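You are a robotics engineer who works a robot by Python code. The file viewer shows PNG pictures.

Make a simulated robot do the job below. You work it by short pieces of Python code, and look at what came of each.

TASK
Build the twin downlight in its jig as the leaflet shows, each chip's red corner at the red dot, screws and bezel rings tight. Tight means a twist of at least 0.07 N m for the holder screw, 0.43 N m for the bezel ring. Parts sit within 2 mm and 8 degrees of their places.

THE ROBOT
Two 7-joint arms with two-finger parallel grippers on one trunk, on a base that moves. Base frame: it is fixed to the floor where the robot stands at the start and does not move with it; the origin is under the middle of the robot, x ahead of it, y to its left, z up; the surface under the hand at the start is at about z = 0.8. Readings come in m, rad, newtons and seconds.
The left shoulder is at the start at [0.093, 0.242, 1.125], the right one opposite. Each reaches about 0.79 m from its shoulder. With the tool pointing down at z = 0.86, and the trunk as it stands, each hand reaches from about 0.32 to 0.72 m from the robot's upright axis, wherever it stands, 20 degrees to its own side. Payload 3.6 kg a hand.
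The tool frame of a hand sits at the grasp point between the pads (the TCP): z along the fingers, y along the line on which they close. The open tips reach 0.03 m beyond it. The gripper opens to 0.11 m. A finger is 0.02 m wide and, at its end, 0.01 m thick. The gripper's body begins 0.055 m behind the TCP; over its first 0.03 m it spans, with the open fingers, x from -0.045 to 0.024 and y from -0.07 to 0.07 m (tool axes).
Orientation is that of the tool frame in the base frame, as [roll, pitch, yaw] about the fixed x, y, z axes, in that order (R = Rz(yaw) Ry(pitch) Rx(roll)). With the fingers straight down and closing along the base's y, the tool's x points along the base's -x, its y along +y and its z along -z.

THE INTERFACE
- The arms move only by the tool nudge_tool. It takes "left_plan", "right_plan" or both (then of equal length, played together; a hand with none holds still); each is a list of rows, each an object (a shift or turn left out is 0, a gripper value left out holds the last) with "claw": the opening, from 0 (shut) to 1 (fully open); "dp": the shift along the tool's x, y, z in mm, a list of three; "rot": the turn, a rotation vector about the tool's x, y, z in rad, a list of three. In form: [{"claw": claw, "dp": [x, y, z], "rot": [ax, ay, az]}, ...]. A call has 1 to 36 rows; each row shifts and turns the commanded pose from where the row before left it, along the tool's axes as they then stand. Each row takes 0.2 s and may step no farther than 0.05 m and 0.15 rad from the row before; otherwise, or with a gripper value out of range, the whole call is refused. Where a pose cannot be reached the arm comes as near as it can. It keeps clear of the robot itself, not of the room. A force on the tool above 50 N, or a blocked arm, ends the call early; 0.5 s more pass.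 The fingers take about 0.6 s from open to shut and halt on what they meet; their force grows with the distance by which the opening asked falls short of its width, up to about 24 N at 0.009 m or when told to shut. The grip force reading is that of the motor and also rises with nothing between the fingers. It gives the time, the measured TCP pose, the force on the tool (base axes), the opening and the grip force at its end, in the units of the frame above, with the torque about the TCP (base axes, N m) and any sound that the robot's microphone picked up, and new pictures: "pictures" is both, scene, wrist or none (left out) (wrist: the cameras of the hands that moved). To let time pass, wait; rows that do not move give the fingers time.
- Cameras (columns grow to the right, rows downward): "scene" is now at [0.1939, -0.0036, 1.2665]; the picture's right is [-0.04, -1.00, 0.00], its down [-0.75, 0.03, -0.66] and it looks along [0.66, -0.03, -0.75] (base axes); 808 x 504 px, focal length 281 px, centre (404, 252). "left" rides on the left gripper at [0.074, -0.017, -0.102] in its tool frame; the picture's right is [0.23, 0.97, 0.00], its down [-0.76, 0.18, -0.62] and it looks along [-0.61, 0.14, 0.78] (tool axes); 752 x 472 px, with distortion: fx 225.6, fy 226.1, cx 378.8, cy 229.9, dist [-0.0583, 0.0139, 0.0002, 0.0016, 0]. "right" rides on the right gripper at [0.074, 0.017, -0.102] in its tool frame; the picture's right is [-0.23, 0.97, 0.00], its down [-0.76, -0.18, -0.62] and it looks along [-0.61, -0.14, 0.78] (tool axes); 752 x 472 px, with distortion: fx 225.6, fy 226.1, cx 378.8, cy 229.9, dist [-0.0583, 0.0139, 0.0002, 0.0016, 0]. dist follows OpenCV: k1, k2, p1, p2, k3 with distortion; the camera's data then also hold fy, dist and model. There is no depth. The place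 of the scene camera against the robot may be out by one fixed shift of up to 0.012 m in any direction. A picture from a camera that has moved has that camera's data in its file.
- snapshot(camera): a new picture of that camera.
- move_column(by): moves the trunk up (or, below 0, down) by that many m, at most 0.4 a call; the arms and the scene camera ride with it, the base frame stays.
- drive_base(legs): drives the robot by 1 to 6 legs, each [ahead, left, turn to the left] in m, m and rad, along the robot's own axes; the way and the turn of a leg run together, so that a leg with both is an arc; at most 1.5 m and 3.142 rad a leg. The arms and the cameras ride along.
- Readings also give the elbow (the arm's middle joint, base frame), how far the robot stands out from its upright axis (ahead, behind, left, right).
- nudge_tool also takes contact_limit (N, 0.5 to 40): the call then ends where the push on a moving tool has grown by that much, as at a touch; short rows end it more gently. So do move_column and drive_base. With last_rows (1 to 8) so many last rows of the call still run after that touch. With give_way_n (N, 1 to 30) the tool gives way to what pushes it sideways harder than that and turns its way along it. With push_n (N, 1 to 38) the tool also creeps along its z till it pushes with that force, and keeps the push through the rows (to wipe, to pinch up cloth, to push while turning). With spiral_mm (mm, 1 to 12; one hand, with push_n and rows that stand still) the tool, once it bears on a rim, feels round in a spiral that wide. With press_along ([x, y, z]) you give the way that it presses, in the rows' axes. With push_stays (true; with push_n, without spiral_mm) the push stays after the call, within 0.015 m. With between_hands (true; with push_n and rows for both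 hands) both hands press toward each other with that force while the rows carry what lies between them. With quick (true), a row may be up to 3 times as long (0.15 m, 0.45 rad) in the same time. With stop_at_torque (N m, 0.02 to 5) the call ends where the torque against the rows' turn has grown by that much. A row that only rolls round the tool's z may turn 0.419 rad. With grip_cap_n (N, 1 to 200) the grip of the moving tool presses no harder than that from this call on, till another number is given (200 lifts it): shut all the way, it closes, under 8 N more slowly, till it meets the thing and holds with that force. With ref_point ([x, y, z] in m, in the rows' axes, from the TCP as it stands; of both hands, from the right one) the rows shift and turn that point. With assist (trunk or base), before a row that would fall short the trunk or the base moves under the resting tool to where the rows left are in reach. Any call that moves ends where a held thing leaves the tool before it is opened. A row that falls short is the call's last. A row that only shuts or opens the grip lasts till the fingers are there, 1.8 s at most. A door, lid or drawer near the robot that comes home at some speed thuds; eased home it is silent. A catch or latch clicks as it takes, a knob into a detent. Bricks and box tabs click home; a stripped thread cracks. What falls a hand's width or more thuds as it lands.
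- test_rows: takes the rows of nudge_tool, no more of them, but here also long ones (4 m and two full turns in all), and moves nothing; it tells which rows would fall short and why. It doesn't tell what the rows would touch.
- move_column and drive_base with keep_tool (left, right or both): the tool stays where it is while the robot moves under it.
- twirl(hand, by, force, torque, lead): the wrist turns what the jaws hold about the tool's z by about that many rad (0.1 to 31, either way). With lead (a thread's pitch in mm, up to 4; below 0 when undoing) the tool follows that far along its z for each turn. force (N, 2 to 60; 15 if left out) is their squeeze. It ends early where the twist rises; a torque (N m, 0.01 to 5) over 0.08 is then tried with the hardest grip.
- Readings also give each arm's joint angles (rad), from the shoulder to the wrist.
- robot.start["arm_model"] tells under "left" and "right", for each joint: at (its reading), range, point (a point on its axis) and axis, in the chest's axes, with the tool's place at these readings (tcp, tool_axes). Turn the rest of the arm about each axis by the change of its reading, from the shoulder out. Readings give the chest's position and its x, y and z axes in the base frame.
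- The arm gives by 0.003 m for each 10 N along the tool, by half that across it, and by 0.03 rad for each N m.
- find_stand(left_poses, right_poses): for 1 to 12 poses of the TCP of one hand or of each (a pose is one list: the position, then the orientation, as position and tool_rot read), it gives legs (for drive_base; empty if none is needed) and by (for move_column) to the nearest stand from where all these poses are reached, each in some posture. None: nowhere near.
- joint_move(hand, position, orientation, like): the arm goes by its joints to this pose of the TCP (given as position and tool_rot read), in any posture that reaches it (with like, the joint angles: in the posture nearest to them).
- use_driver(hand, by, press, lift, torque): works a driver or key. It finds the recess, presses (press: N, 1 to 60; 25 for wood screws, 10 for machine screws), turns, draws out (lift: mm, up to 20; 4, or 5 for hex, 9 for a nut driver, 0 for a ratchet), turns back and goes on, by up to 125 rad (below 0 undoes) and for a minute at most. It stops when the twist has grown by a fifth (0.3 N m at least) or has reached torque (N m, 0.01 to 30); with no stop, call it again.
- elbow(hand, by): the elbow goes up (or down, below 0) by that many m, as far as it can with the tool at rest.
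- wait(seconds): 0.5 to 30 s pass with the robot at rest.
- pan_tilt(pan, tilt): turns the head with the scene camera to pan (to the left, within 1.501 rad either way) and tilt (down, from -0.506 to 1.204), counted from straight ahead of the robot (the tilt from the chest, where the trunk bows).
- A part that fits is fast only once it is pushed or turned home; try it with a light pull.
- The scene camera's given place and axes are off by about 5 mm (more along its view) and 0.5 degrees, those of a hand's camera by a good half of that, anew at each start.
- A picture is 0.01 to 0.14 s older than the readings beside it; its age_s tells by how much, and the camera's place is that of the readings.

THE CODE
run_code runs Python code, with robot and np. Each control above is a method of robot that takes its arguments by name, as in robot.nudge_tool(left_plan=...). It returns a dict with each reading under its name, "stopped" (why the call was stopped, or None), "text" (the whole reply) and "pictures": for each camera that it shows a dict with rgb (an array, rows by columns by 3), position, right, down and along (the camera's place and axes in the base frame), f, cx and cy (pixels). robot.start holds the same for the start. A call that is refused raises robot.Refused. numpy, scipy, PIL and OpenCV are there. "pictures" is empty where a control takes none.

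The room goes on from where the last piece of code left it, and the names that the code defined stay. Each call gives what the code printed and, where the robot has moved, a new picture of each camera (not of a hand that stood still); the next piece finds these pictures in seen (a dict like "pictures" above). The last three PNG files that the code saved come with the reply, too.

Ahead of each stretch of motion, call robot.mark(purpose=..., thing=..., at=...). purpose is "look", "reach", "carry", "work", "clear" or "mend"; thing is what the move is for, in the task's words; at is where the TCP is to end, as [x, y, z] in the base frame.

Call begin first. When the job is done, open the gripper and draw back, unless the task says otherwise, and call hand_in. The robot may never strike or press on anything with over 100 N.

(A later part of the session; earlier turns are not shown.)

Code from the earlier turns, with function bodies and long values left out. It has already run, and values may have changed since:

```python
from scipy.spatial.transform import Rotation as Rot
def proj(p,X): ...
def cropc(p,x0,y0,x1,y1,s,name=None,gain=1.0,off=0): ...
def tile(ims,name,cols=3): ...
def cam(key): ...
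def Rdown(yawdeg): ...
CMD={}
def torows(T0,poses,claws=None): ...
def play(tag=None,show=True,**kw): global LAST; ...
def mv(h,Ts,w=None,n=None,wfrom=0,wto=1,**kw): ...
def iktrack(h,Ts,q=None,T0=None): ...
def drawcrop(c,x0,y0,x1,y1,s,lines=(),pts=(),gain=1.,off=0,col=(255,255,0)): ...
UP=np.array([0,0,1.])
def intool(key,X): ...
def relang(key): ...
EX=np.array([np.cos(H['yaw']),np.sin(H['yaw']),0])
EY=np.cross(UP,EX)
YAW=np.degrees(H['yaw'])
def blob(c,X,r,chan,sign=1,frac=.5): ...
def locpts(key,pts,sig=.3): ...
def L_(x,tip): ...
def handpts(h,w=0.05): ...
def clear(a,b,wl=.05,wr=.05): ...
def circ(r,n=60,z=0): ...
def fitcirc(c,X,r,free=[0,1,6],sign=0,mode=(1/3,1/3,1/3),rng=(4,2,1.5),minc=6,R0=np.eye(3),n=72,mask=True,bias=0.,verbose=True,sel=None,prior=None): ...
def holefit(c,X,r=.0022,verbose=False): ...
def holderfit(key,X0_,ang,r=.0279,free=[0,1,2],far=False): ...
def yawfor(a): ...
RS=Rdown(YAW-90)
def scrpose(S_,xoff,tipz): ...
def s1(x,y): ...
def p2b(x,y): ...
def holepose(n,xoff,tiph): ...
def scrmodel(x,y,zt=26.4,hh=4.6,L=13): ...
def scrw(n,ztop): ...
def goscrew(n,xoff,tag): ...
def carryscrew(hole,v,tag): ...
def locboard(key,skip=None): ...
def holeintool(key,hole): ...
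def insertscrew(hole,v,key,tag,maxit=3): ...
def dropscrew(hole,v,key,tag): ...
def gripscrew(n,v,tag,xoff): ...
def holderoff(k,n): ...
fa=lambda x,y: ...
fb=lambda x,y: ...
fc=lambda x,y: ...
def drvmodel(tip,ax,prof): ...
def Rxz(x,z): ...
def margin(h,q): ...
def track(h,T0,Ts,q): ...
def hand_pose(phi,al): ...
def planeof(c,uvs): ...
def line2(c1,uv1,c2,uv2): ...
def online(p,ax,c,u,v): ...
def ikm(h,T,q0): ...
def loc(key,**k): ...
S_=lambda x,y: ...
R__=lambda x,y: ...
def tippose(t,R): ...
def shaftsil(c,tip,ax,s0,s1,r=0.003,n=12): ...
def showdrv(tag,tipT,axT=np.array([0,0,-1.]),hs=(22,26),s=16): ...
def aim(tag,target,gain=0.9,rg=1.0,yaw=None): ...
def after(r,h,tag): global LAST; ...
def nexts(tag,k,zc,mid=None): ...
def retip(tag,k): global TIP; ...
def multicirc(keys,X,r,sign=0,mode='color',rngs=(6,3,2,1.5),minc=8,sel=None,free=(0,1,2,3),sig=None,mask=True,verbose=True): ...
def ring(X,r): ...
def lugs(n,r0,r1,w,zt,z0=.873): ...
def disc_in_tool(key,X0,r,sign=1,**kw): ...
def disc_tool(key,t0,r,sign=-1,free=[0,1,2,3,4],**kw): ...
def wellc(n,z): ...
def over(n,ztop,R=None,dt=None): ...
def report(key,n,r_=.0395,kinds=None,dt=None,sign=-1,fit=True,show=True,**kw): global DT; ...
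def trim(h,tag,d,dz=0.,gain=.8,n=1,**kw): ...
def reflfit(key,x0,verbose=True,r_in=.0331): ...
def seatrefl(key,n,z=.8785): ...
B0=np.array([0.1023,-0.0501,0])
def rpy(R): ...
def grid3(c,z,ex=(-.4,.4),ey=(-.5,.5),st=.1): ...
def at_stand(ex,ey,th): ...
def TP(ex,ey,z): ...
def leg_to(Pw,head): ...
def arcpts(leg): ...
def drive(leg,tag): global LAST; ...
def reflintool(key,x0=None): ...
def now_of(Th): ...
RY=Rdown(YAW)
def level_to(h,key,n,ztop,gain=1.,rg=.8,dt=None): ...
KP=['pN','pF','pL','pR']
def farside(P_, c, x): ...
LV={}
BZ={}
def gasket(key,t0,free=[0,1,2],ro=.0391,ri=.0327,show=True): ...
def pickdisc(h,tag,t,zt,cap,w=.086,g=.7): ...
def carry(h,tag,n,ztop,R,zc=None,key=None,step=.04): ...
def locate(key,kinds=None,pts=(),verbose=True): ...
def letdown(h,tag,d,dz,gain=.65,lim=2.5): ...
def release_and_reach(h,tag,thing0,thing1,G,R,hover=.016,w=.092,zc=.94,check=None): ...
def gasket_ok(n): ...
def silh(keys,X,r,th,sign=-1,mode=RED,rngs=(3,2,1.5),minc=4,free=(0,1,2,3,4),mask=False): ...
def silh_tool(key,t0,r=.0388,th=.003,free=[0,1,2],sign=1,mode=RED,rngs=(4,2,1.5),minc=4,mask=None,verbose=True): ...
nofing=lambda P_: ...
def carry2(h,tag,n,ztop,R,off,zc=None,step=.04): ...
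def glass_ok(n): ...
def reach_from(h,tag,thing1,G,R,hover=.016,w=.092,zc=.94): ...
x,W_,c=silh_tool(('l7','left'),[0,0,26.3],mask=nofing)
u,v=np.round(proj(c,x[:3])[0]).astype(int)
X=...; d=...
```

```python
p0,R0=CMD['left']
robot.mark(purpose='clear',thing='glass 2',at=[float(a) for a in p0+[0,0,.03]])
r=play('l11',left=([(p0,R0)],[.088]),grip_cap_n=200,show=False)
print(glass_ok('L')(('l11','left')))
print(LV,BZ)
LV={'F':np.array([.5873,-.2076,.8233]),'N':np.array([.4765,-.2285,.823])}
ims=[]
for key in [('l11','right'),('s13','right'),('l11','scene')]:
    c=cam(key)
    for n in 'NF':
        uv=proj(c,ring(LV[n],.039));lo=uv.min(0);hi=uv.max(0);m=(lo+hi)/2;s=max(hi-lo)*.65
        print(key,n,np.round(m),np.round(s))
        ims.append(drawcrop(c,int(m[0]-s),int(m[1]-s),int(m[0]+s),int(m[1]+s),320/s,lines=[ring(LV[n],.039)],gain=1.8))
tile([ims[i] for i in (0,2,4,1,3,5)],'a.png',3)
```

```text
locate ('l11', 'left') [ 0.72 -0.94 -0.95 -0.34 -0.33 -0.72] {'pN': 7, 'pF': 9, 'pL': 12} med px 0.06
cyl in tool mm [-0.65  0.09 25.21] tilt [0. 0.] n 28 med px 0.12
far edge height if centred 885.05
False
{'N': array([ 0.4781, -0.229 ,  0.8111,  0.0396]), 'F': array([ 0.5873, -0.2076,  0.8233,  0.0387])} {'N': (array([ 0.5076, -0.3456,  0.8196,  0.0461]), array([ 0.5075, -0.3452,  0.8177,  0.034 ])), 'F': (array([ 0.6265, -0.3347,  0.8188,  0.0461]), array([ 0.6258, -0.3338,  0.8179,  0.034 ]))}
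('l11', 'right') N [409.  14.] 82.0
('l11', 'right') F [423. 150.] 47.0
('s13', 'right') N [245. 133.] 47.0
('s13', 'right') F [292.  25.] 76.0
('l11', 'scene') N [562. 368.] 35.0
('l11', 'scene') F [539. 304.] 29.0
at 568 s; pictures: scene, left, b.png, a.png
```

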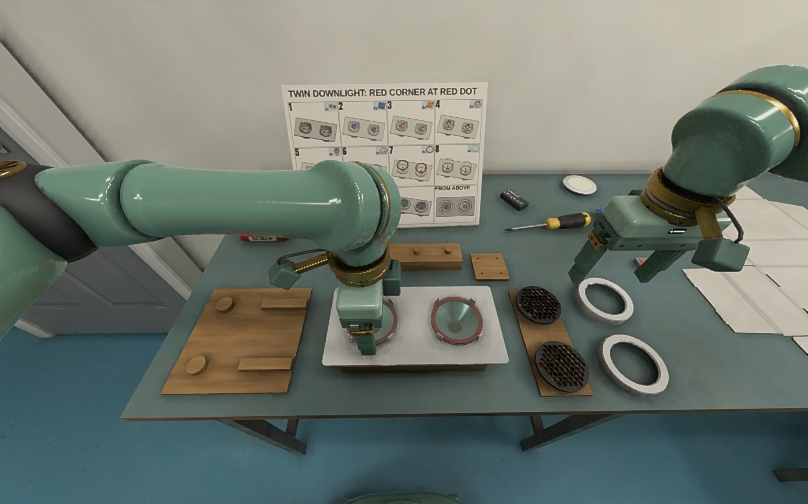

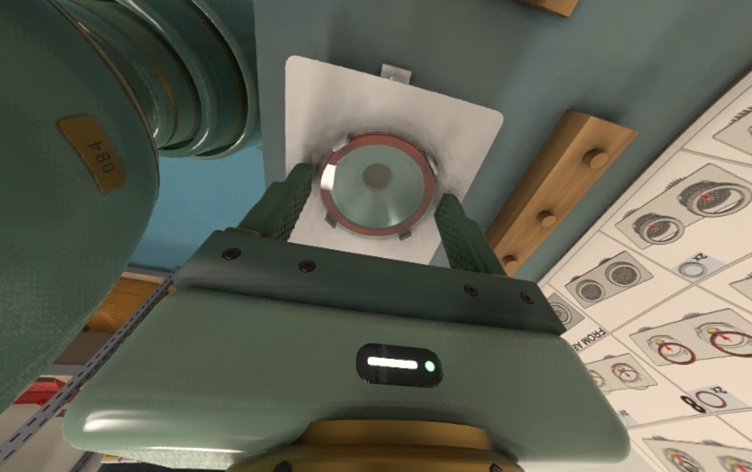

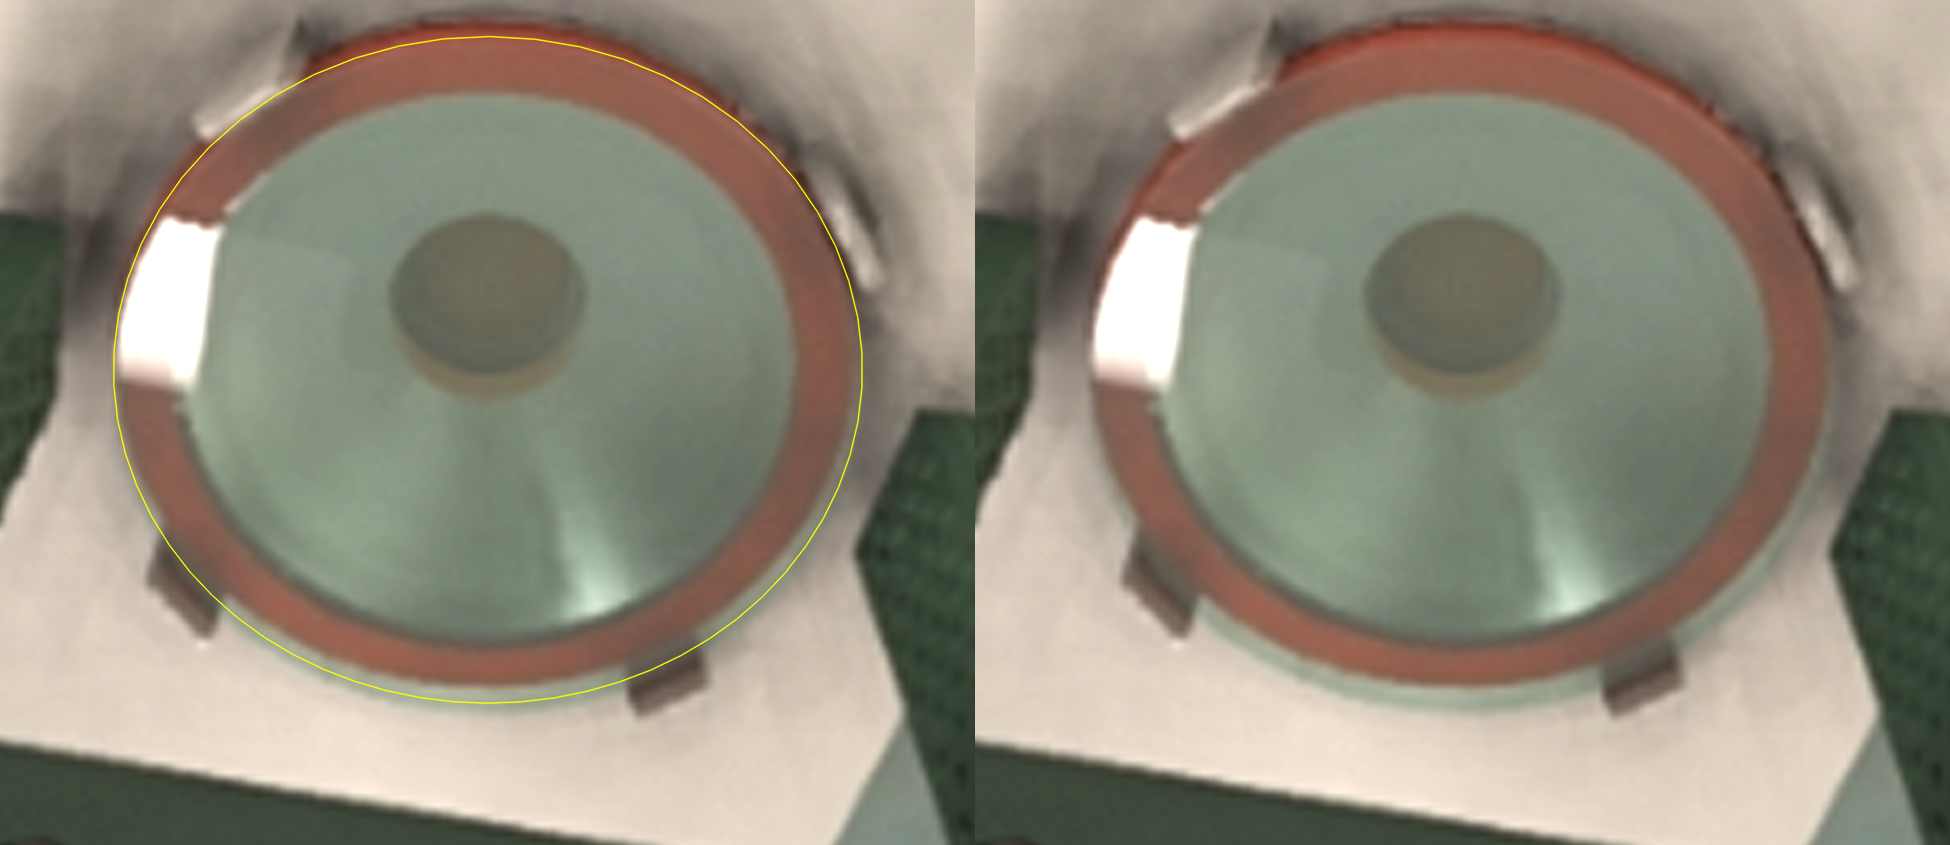

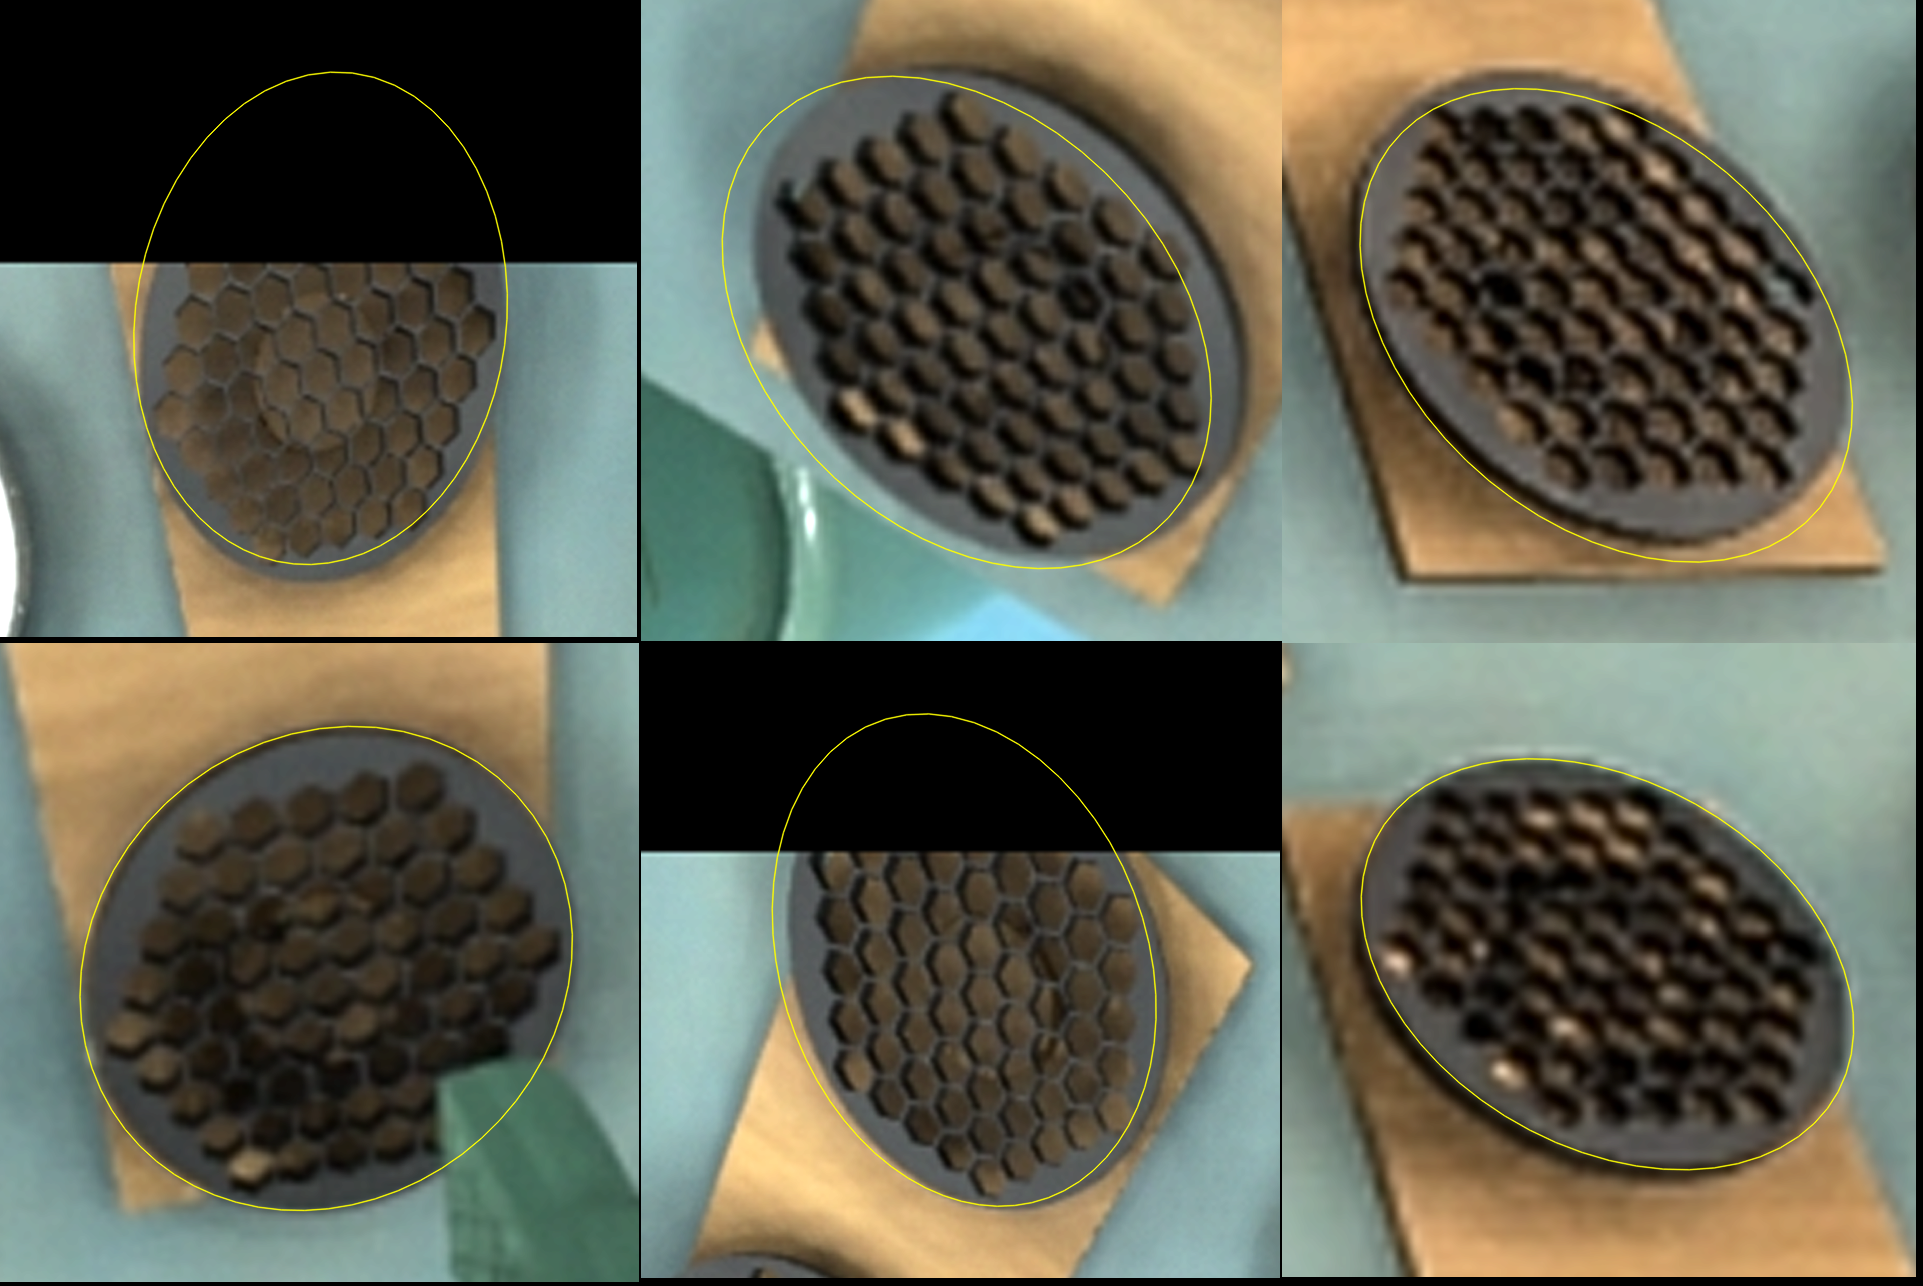

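```python
LUM=(1/3,1/3,1/3)
LV['N']=np.array([.4805,-.2275,.823])
LX={}
for n in 'NF':
    keys=[('l11','right'),('s13','right'),('l11','scene'),('b1','scene')]
    LX[n]=silh(keys,LV[n],.039,.004,sign=-1,mode=LUM,rngs=(4,3,2,1.5),minc=8,mask=False)
ims=[]
for key in [('l11','right'),('s13','right'),('l11','scene')]:
    c=cam(key)
    for n in 'NF':
        x=LX[n];uv=proj(c,ring(x[:3],.039));lo=uv.min(0);hi=uv.max(0);m=(lo+hi)/2;s=max(hi-lo)*.65
        ims.append(drawcrop(c,int(m[0]-s),int(m[1]-s),int(m[0]+s),int(m[1]+s),320/s,lines=[ring(x[:3],x[3]),ring(x[:3]-[0,0,x[4]],x[3])],gain=1.8))
tile([ims[i] for i in (0,2,4,1,3,5)],'a.png',3)
```

```text
cyl [ 480.49 -229.22  821.98   39.01    5.41] [28, 63, 69, 68] med px 0.076
cyl [ 587.98 -207.66  822.36   38.88    5.33] [64, 44, 72, 72] med px 0.073
at 568 s; pictures: a.png
```

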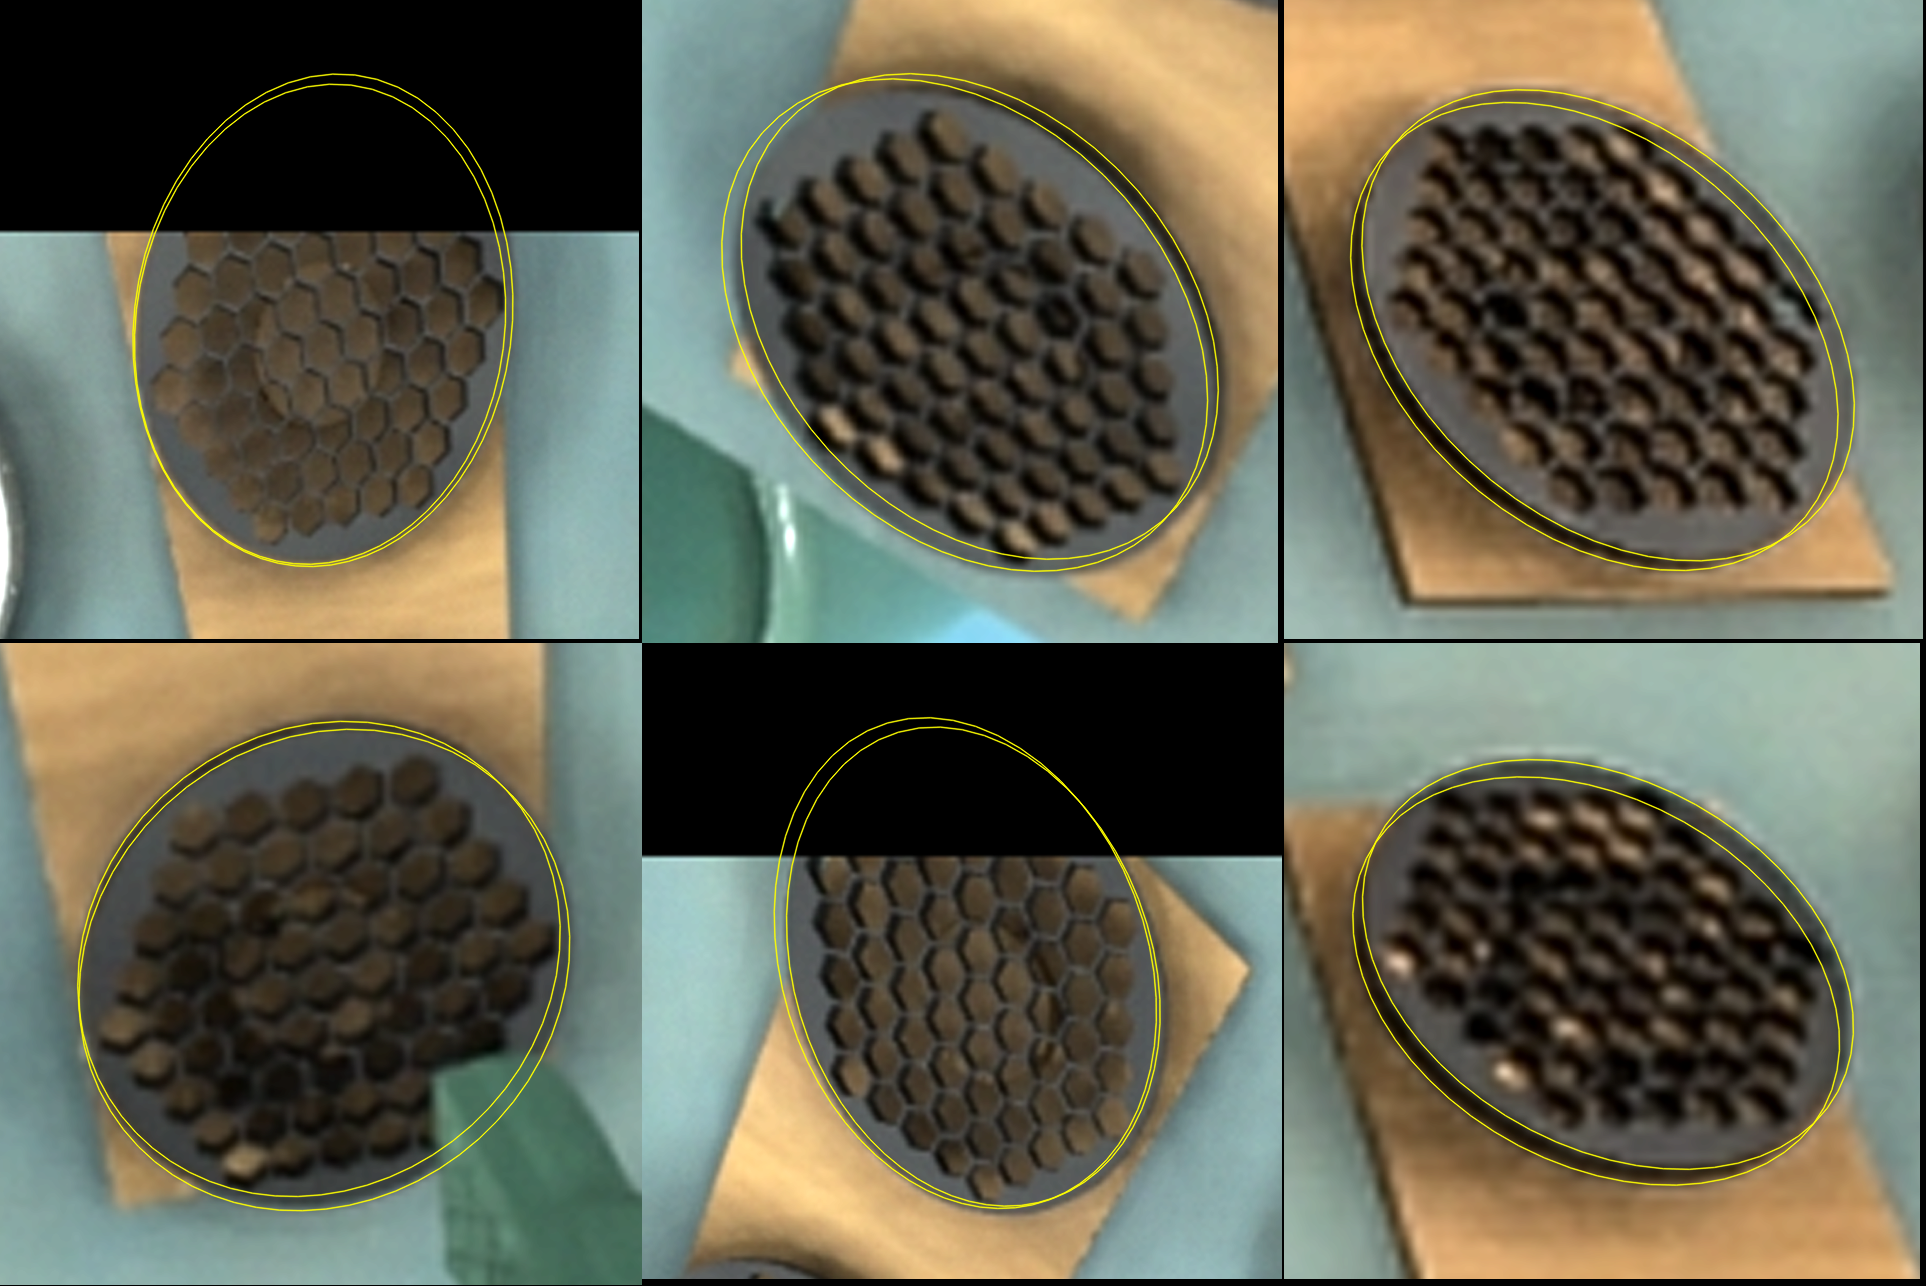

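```python
LV={'N':np.array([.4805,-.2292,.8221]),'F':np.array([.588,-.2077,.8222])}
p0,R0=CMD['left'];RESTL=(TP(.43,.32,1.02),RY)
Rm=Rot.from_rotvec(Rot.from_matrix(RY@RS.T).as_rotvec()*.35).as_matrix()@RS
pl,cl=mv('left',[(p0+[0,0,.02],R0),(TP(.39,.075,.965),R0),(TP(.405,.17,1.0),Rm),RESTL],step=.045)
G=LV['N']+[0,0,.0245];Hh=G+[0,0,.016]
pr,cr=mv('right',[(Hh+[0,0,.05]-EY*.006+EX*.012,RY),(Hh,RY)],n=len(pl),w=.092,wfrom=.2,wto=.5)
print(len(pl),len(pr),clear(pl,pr,.088,.092))
print(np.round([(p-B0)@np.c_[EX,EY,UP] for p,R_ in pr],3).tolist())
print(robot.test_rows(left_plan=torows(CMD['left'],pl,None),right_plan=torows(CMD['right'],pr,None))['text'])
iktrack('left',[RESTL]);iktrack('right',[(Hh,RY),(G,RY),(wellc('L',.93),RY),(wellc('L',.912),RY)])
print(clear([RESTL],[(wellc('L',.91),Rdown(YAW+a)) for a in np.arange(-3,1.2,.3)],.088,.1))
```

```text
14 14 [224 247 257 263 273 284 297 312 330 351 374 400 422 431]
[[0.412, -0.295, 0.963], [0.401, -0.288, 0.959], [0.391, -0.281, 0.954], [0.381, -0.275, 0.949], [0.373, -0.27, 0.942], [0.365, -0.265, 0.936], [0.358, -0.261, 0.928], [0.353, -0.258, 0.921], [0.348, -0.255, 0.913], [0.345, -0.253, 0.904], [0.341, -0.251, 0.893], [0.339, -0.25, 0.881], [0.337, -0.249, 0.869], [0.336, -0.249, 0.863]]
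every row is in reach
[0.462 0.347 1.02 ] [ 2.1   1.14 -1.68  2.05  2.47 -2.06  1.58] err 0.0 elbow [0.223 0.507 1.174]
[ 0.48  -0.229  0.863] [ 1.88  1.19 -2.02  2.47 -2.29  1.58 -2.28] err 0.0 elbow [ 0.44  -0.505  1.129]
[ 0.48  -0.229  0.847] [ 1.84  1.18 -2.04  2.46 -2.33  1.54 -2.26] err 0.0 elbow [ 0.443 -0.503  1.123]
[0.472 0.069 0.93 ] [ 1.86  0.13 -1.68  1.87 -2.06  1.75 -1.93] err 0.0 elbow [ 0.549 -0.208  1.151]
[0.472 0.069 0.912] [ 1.83  0.13 -1.7   1.86 -2.09  1.73 -1.92] err 0.0 elbow [ 0.55  -0.207  1.14 ]
[135 135 135 135 135 135 135 134 134 134 134 134 134 134 133]
at 568 s; pictures: scene
```

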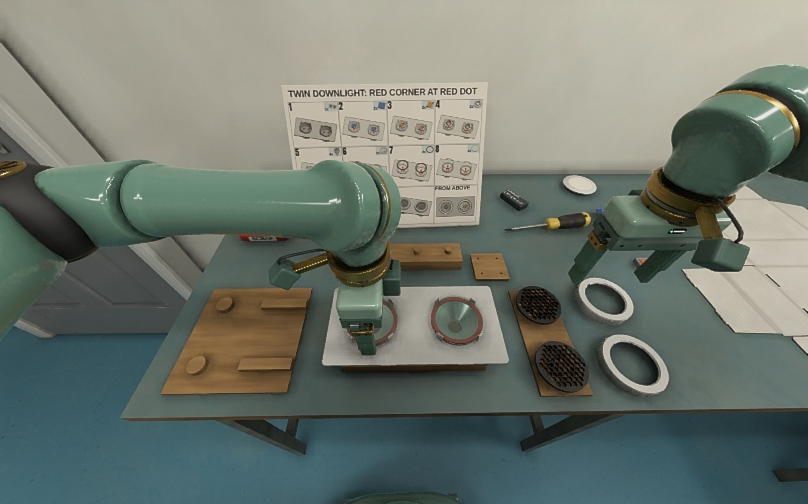

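```python
RESTL=(TP(.43,.32,1.0),RY)
pl,cl=mv('left',[(p0+[0,0,.02],R0),(TP(.39,.075,.96),R0),(TP(.405,.17,.985),Rm),RESTL],step=.045)
pr,cr=mv('right',[(Hh+[0,0,.05]-EY*.006+EX*.012,RY),(Hh,RY)],n=len(pl),w=.092,wfrom=.2,wto=.5)
robot.mark(purpose='reach',thing='honeycomb louvre 1',at=[float(a) for a in G])
r=play('v1',left=(pl,None),right=(pr,cr))
key=('v1','right');t0=intool(key,LV['N']);print(t0)
LK=dict(r=.039,th=.005,sign=1,mode=LUM,minc=8)
x,W_,c=silh_tool(key,t0,rngs=(6,4,2,1.5),**LK);silh_tool(key,x[:3]*1e3,free=[0,1,2,3,4],**LK)
u,v=np.round(proj(c,x[:3])[0]).astype(int)
tile([drawcrop(c,u-95,v-85,u+95,v+85,5.2,lines=[W_],gain=1.4),cropc(c,u-95,v-85,u+95,v+85,5.2,gain=1.4)],'a.png',2)
```

```text
t 571.0 stopped: None
left pos [0.4595 0.347  0.9967] err mm [-2.5 -0.3 -3.3] rot err [-0.0035 -0.0058  0.0041] F [-0.3, 0.3, 0.5] T [0.0, 0.04, 0.01] w 0.0874 g 0.0 q [2.056, 1.164, -1.702, 2.08, 2.384, -1.986, 1.55]
right pos [ 0.4785 -0.2296  0.8638] err mm [-2.  -0.4  1.2] rot err [-0.002   0.0017  0.0021] F [0.6, -0.1, -0.2] T [0.02, 0.02, 0.0] w 0.0915 g 0.1 q [1.864, 1.192, -2.004, 2.48, -2.3, 1.592, -2.281]
  > left joints allow a turn about the tool's z of: [5.236, -1.571]
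  > right joints allow a turn about the tool's z of: [5.76, -0.873]
[-1.9746 -1.1276 41.9069]
cyl in tool mm [-0.35 -0.09 41.95] tilt [0. 0.] n 81 med px 0.08
cyl in tool mm [-0.36 -0.01 41.94] tilt [0.38 0.1 ] n 81 med px 0.05
at 571 s; pictures: scene, right, left, a.png
```

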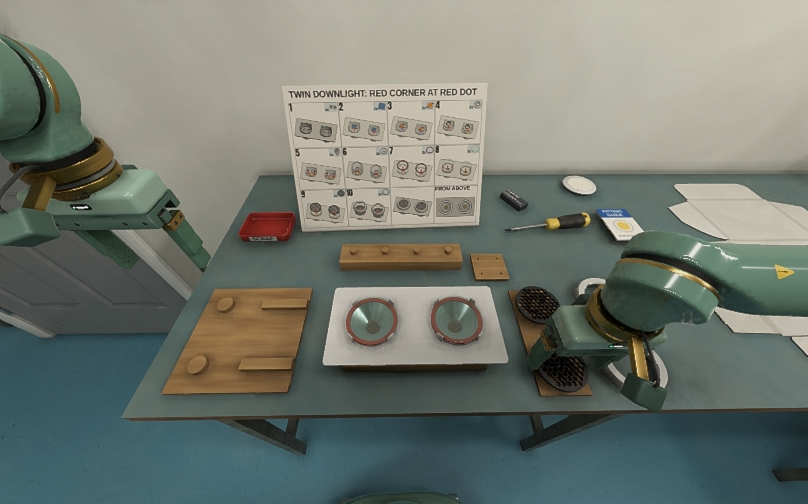

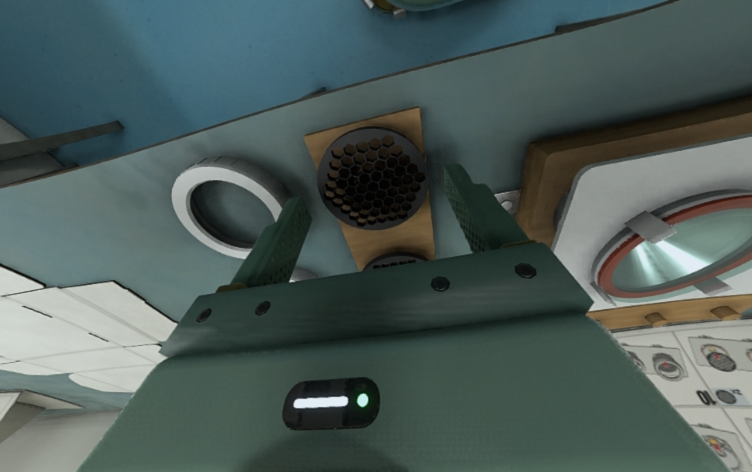

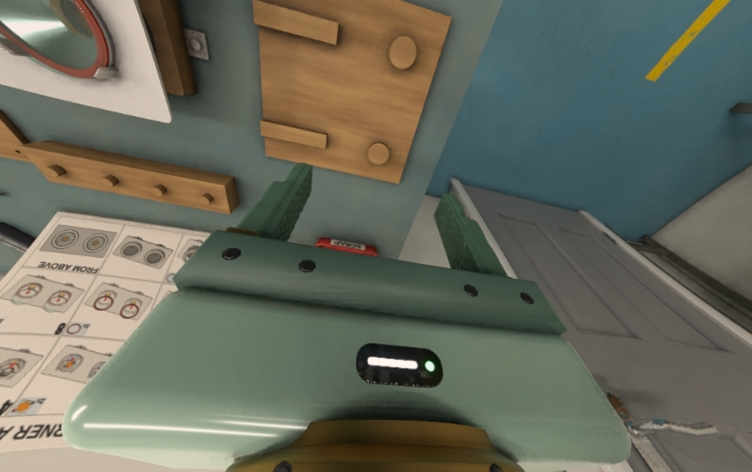

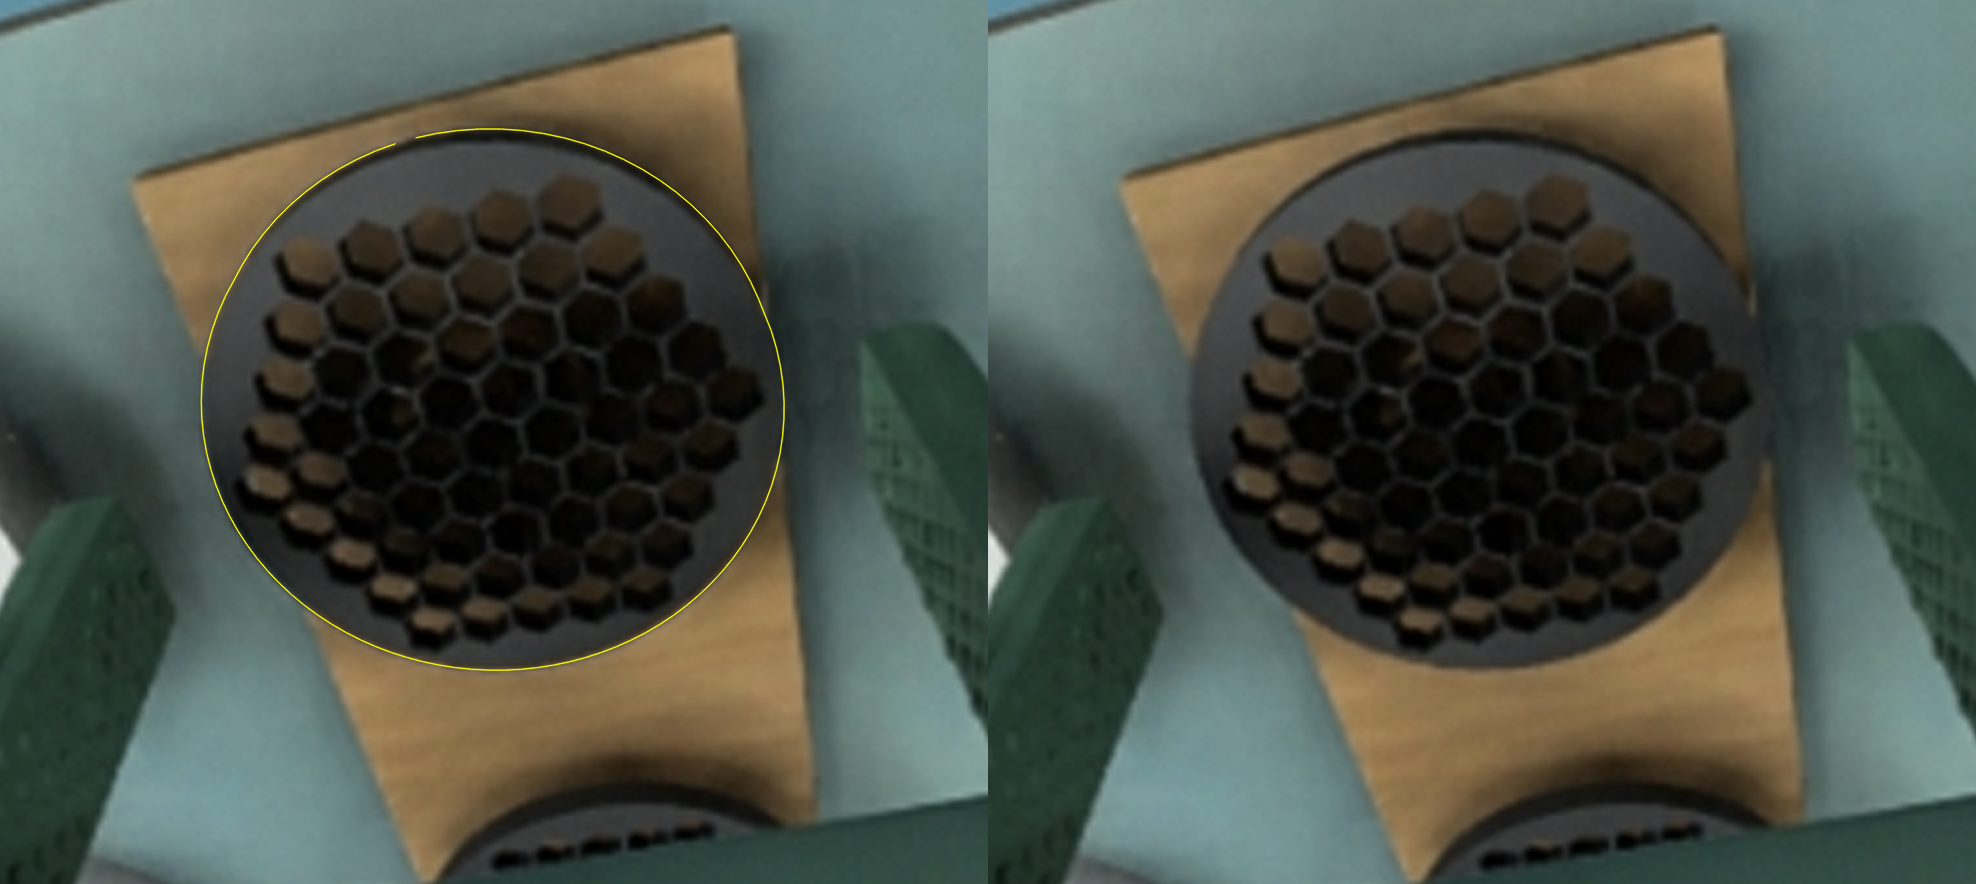

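```python
r=pickdisc('right','v2',np.array([-.35,-.05,41.9]),25.0,14)
x,W_,c=silh_tool(('v2','right'),[0,0,25.],mask=nofing,**LK)
silh_tool(('v2','right'),x[:3]*1e3,mask=nofing,free=[0,1,2,3,4],**LK)
u,v=np.round(proj(c,x[:3])[0]).astype(int)
tile([drawcrop(c,u-95,v-85,u+95,v+85,5.2,lines=[W_],gain=1.4),cropc(c,u-95,v-85,u+95,v+85,5.2,gain=1.4)],'a.png',2)
```

```text
t 573.0 stopped: None
right pos [ 0.4794 -0.2296  0.8468] err mm [-1.3 -0.4  1.1] rot err [-0.0043  0.0032  0.0011] F [-0.2, 0.8, 2.2] T [0.0, 0.01, 0.01] w 0.0769 g 14.2 q [1.817, 1.176, -2.021, 2.459, -2.34, 1.555, -2.258]
  > right joints allow a turn about the tool's z of: [5.76, -0.873]
cyl in tool mm [-0.13  0.21 25.22] tilt [0. 0.] n 66 med px 0.08
cyl in tool mm [-0.15  0.21 25.3 ] tilt [ 0.1  -0.11] n 66 med px 0.08
at 573 s; pictures: scene, right, a.png
```

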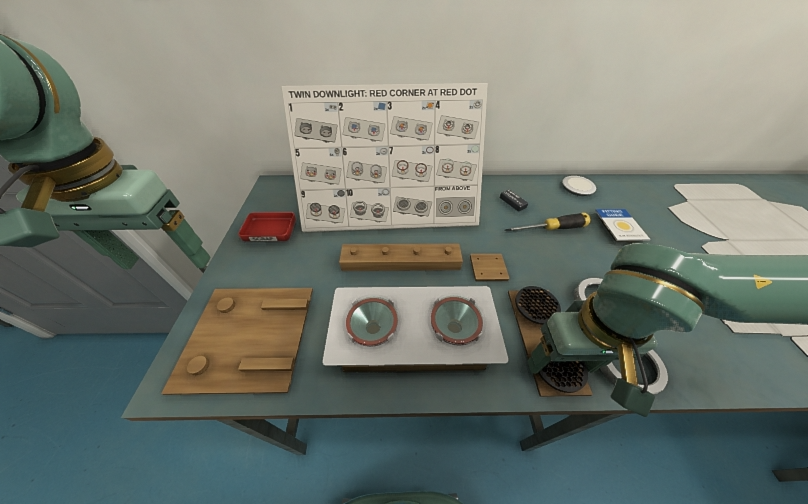

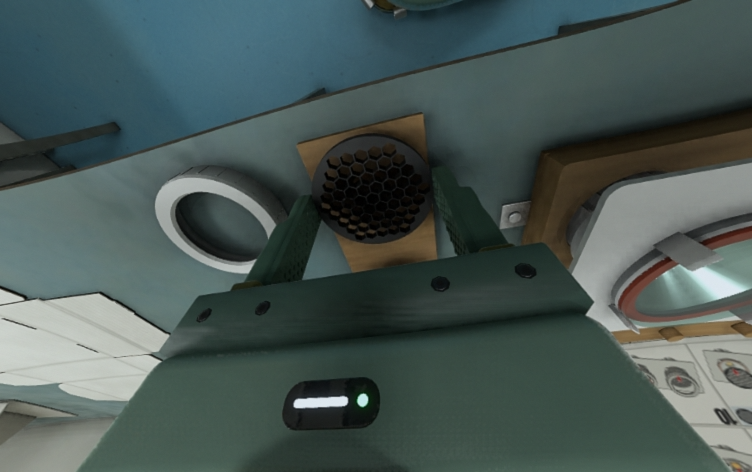

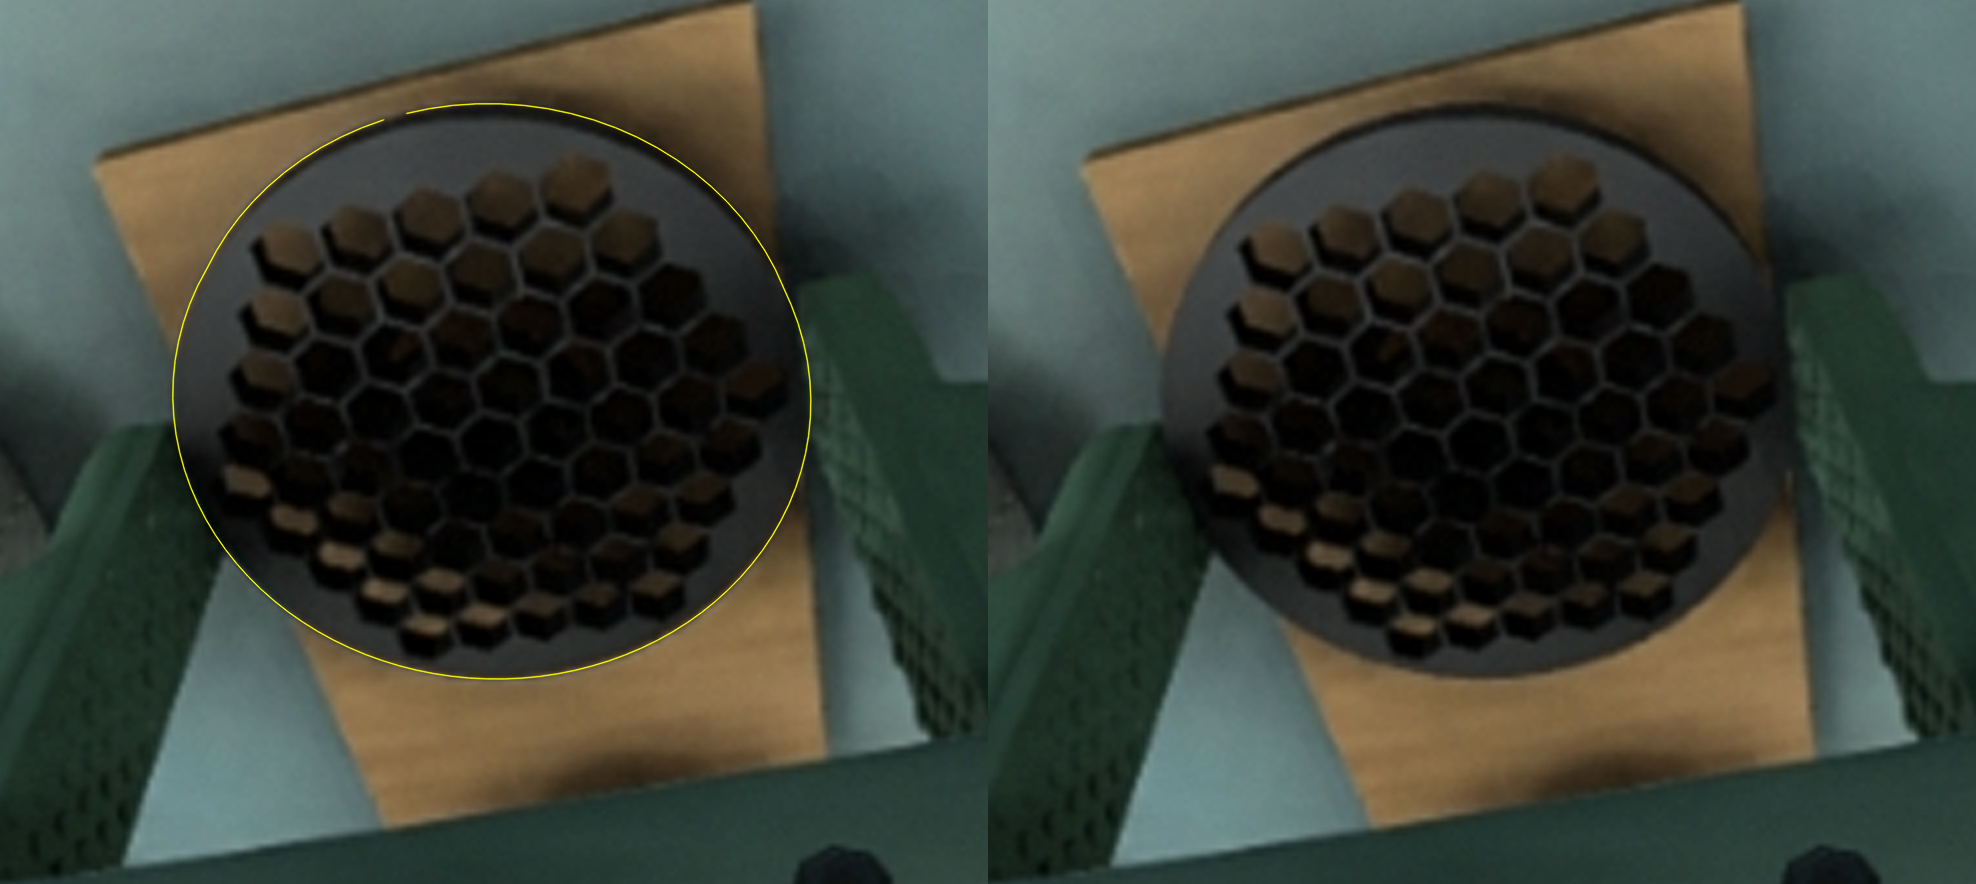

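```python
DT=x[:3].copy();THING='honeycomb louvre 1'
r=carry2('right','v3','L',.8968,RY,(-.8,-.3,.5),zc=.94)
X,d=report(('v3','right'),'L',r_=.039,fit=False,kinds=KP)
x,W_,c=silh_tool(('v3','right'),DT*1e3,mask=nofing,free=[0,1,2,3,4],rngs=(2,1.5),**LK)
```

```text
[[0.336, -0.249, 0.871], [0.339, -0.232, 0.909], [0.344, -0.203, 0.933], [0.351, -0.164, 0.94], [0.358, -0.125, 0.94], [0.364, -0.085, 0.94], [0.371, -0.045, 0.939], [0.378, -0.006, 0.939], [0.384, 0.031, 0.935], [0.386, 0.046, 0.922]]
t 575.6 stopped: None
right pos [0.47   0.0707 0.9203] err mm [-2.5  1.1 -1.2] rot err [-0.0023  0.0036  0.0011] F [0.6, 0.2, -1.4] T [0.01, 0.01, -0.01] w 0.0769 g 14.5 q [1.869, 0.119, -1.723, 1.861, -2.028, 1.691, -1.906]
  > right joints allow a turn about the tool's z of: [5.411, -1.047]
locate ('v3', 'right') [-0.29 -1.01  0.41  0.56 -0.98 -0.13] {'pN': 25, 'pF': 17, 'pL': 7, 'pR': 12} med px 0.08
disc top z 896.49 off EX,EY -1.43 2.27 normal EX,EY deg [0.08 0.05] tool tilt [0.08 0.05]
cyl in tool mm [-0.37  0.08 25.65] tilt [-0.09 -0.2 ] n 72 med px 0.08
at 576 s; pictures: scene, right, a.png
```

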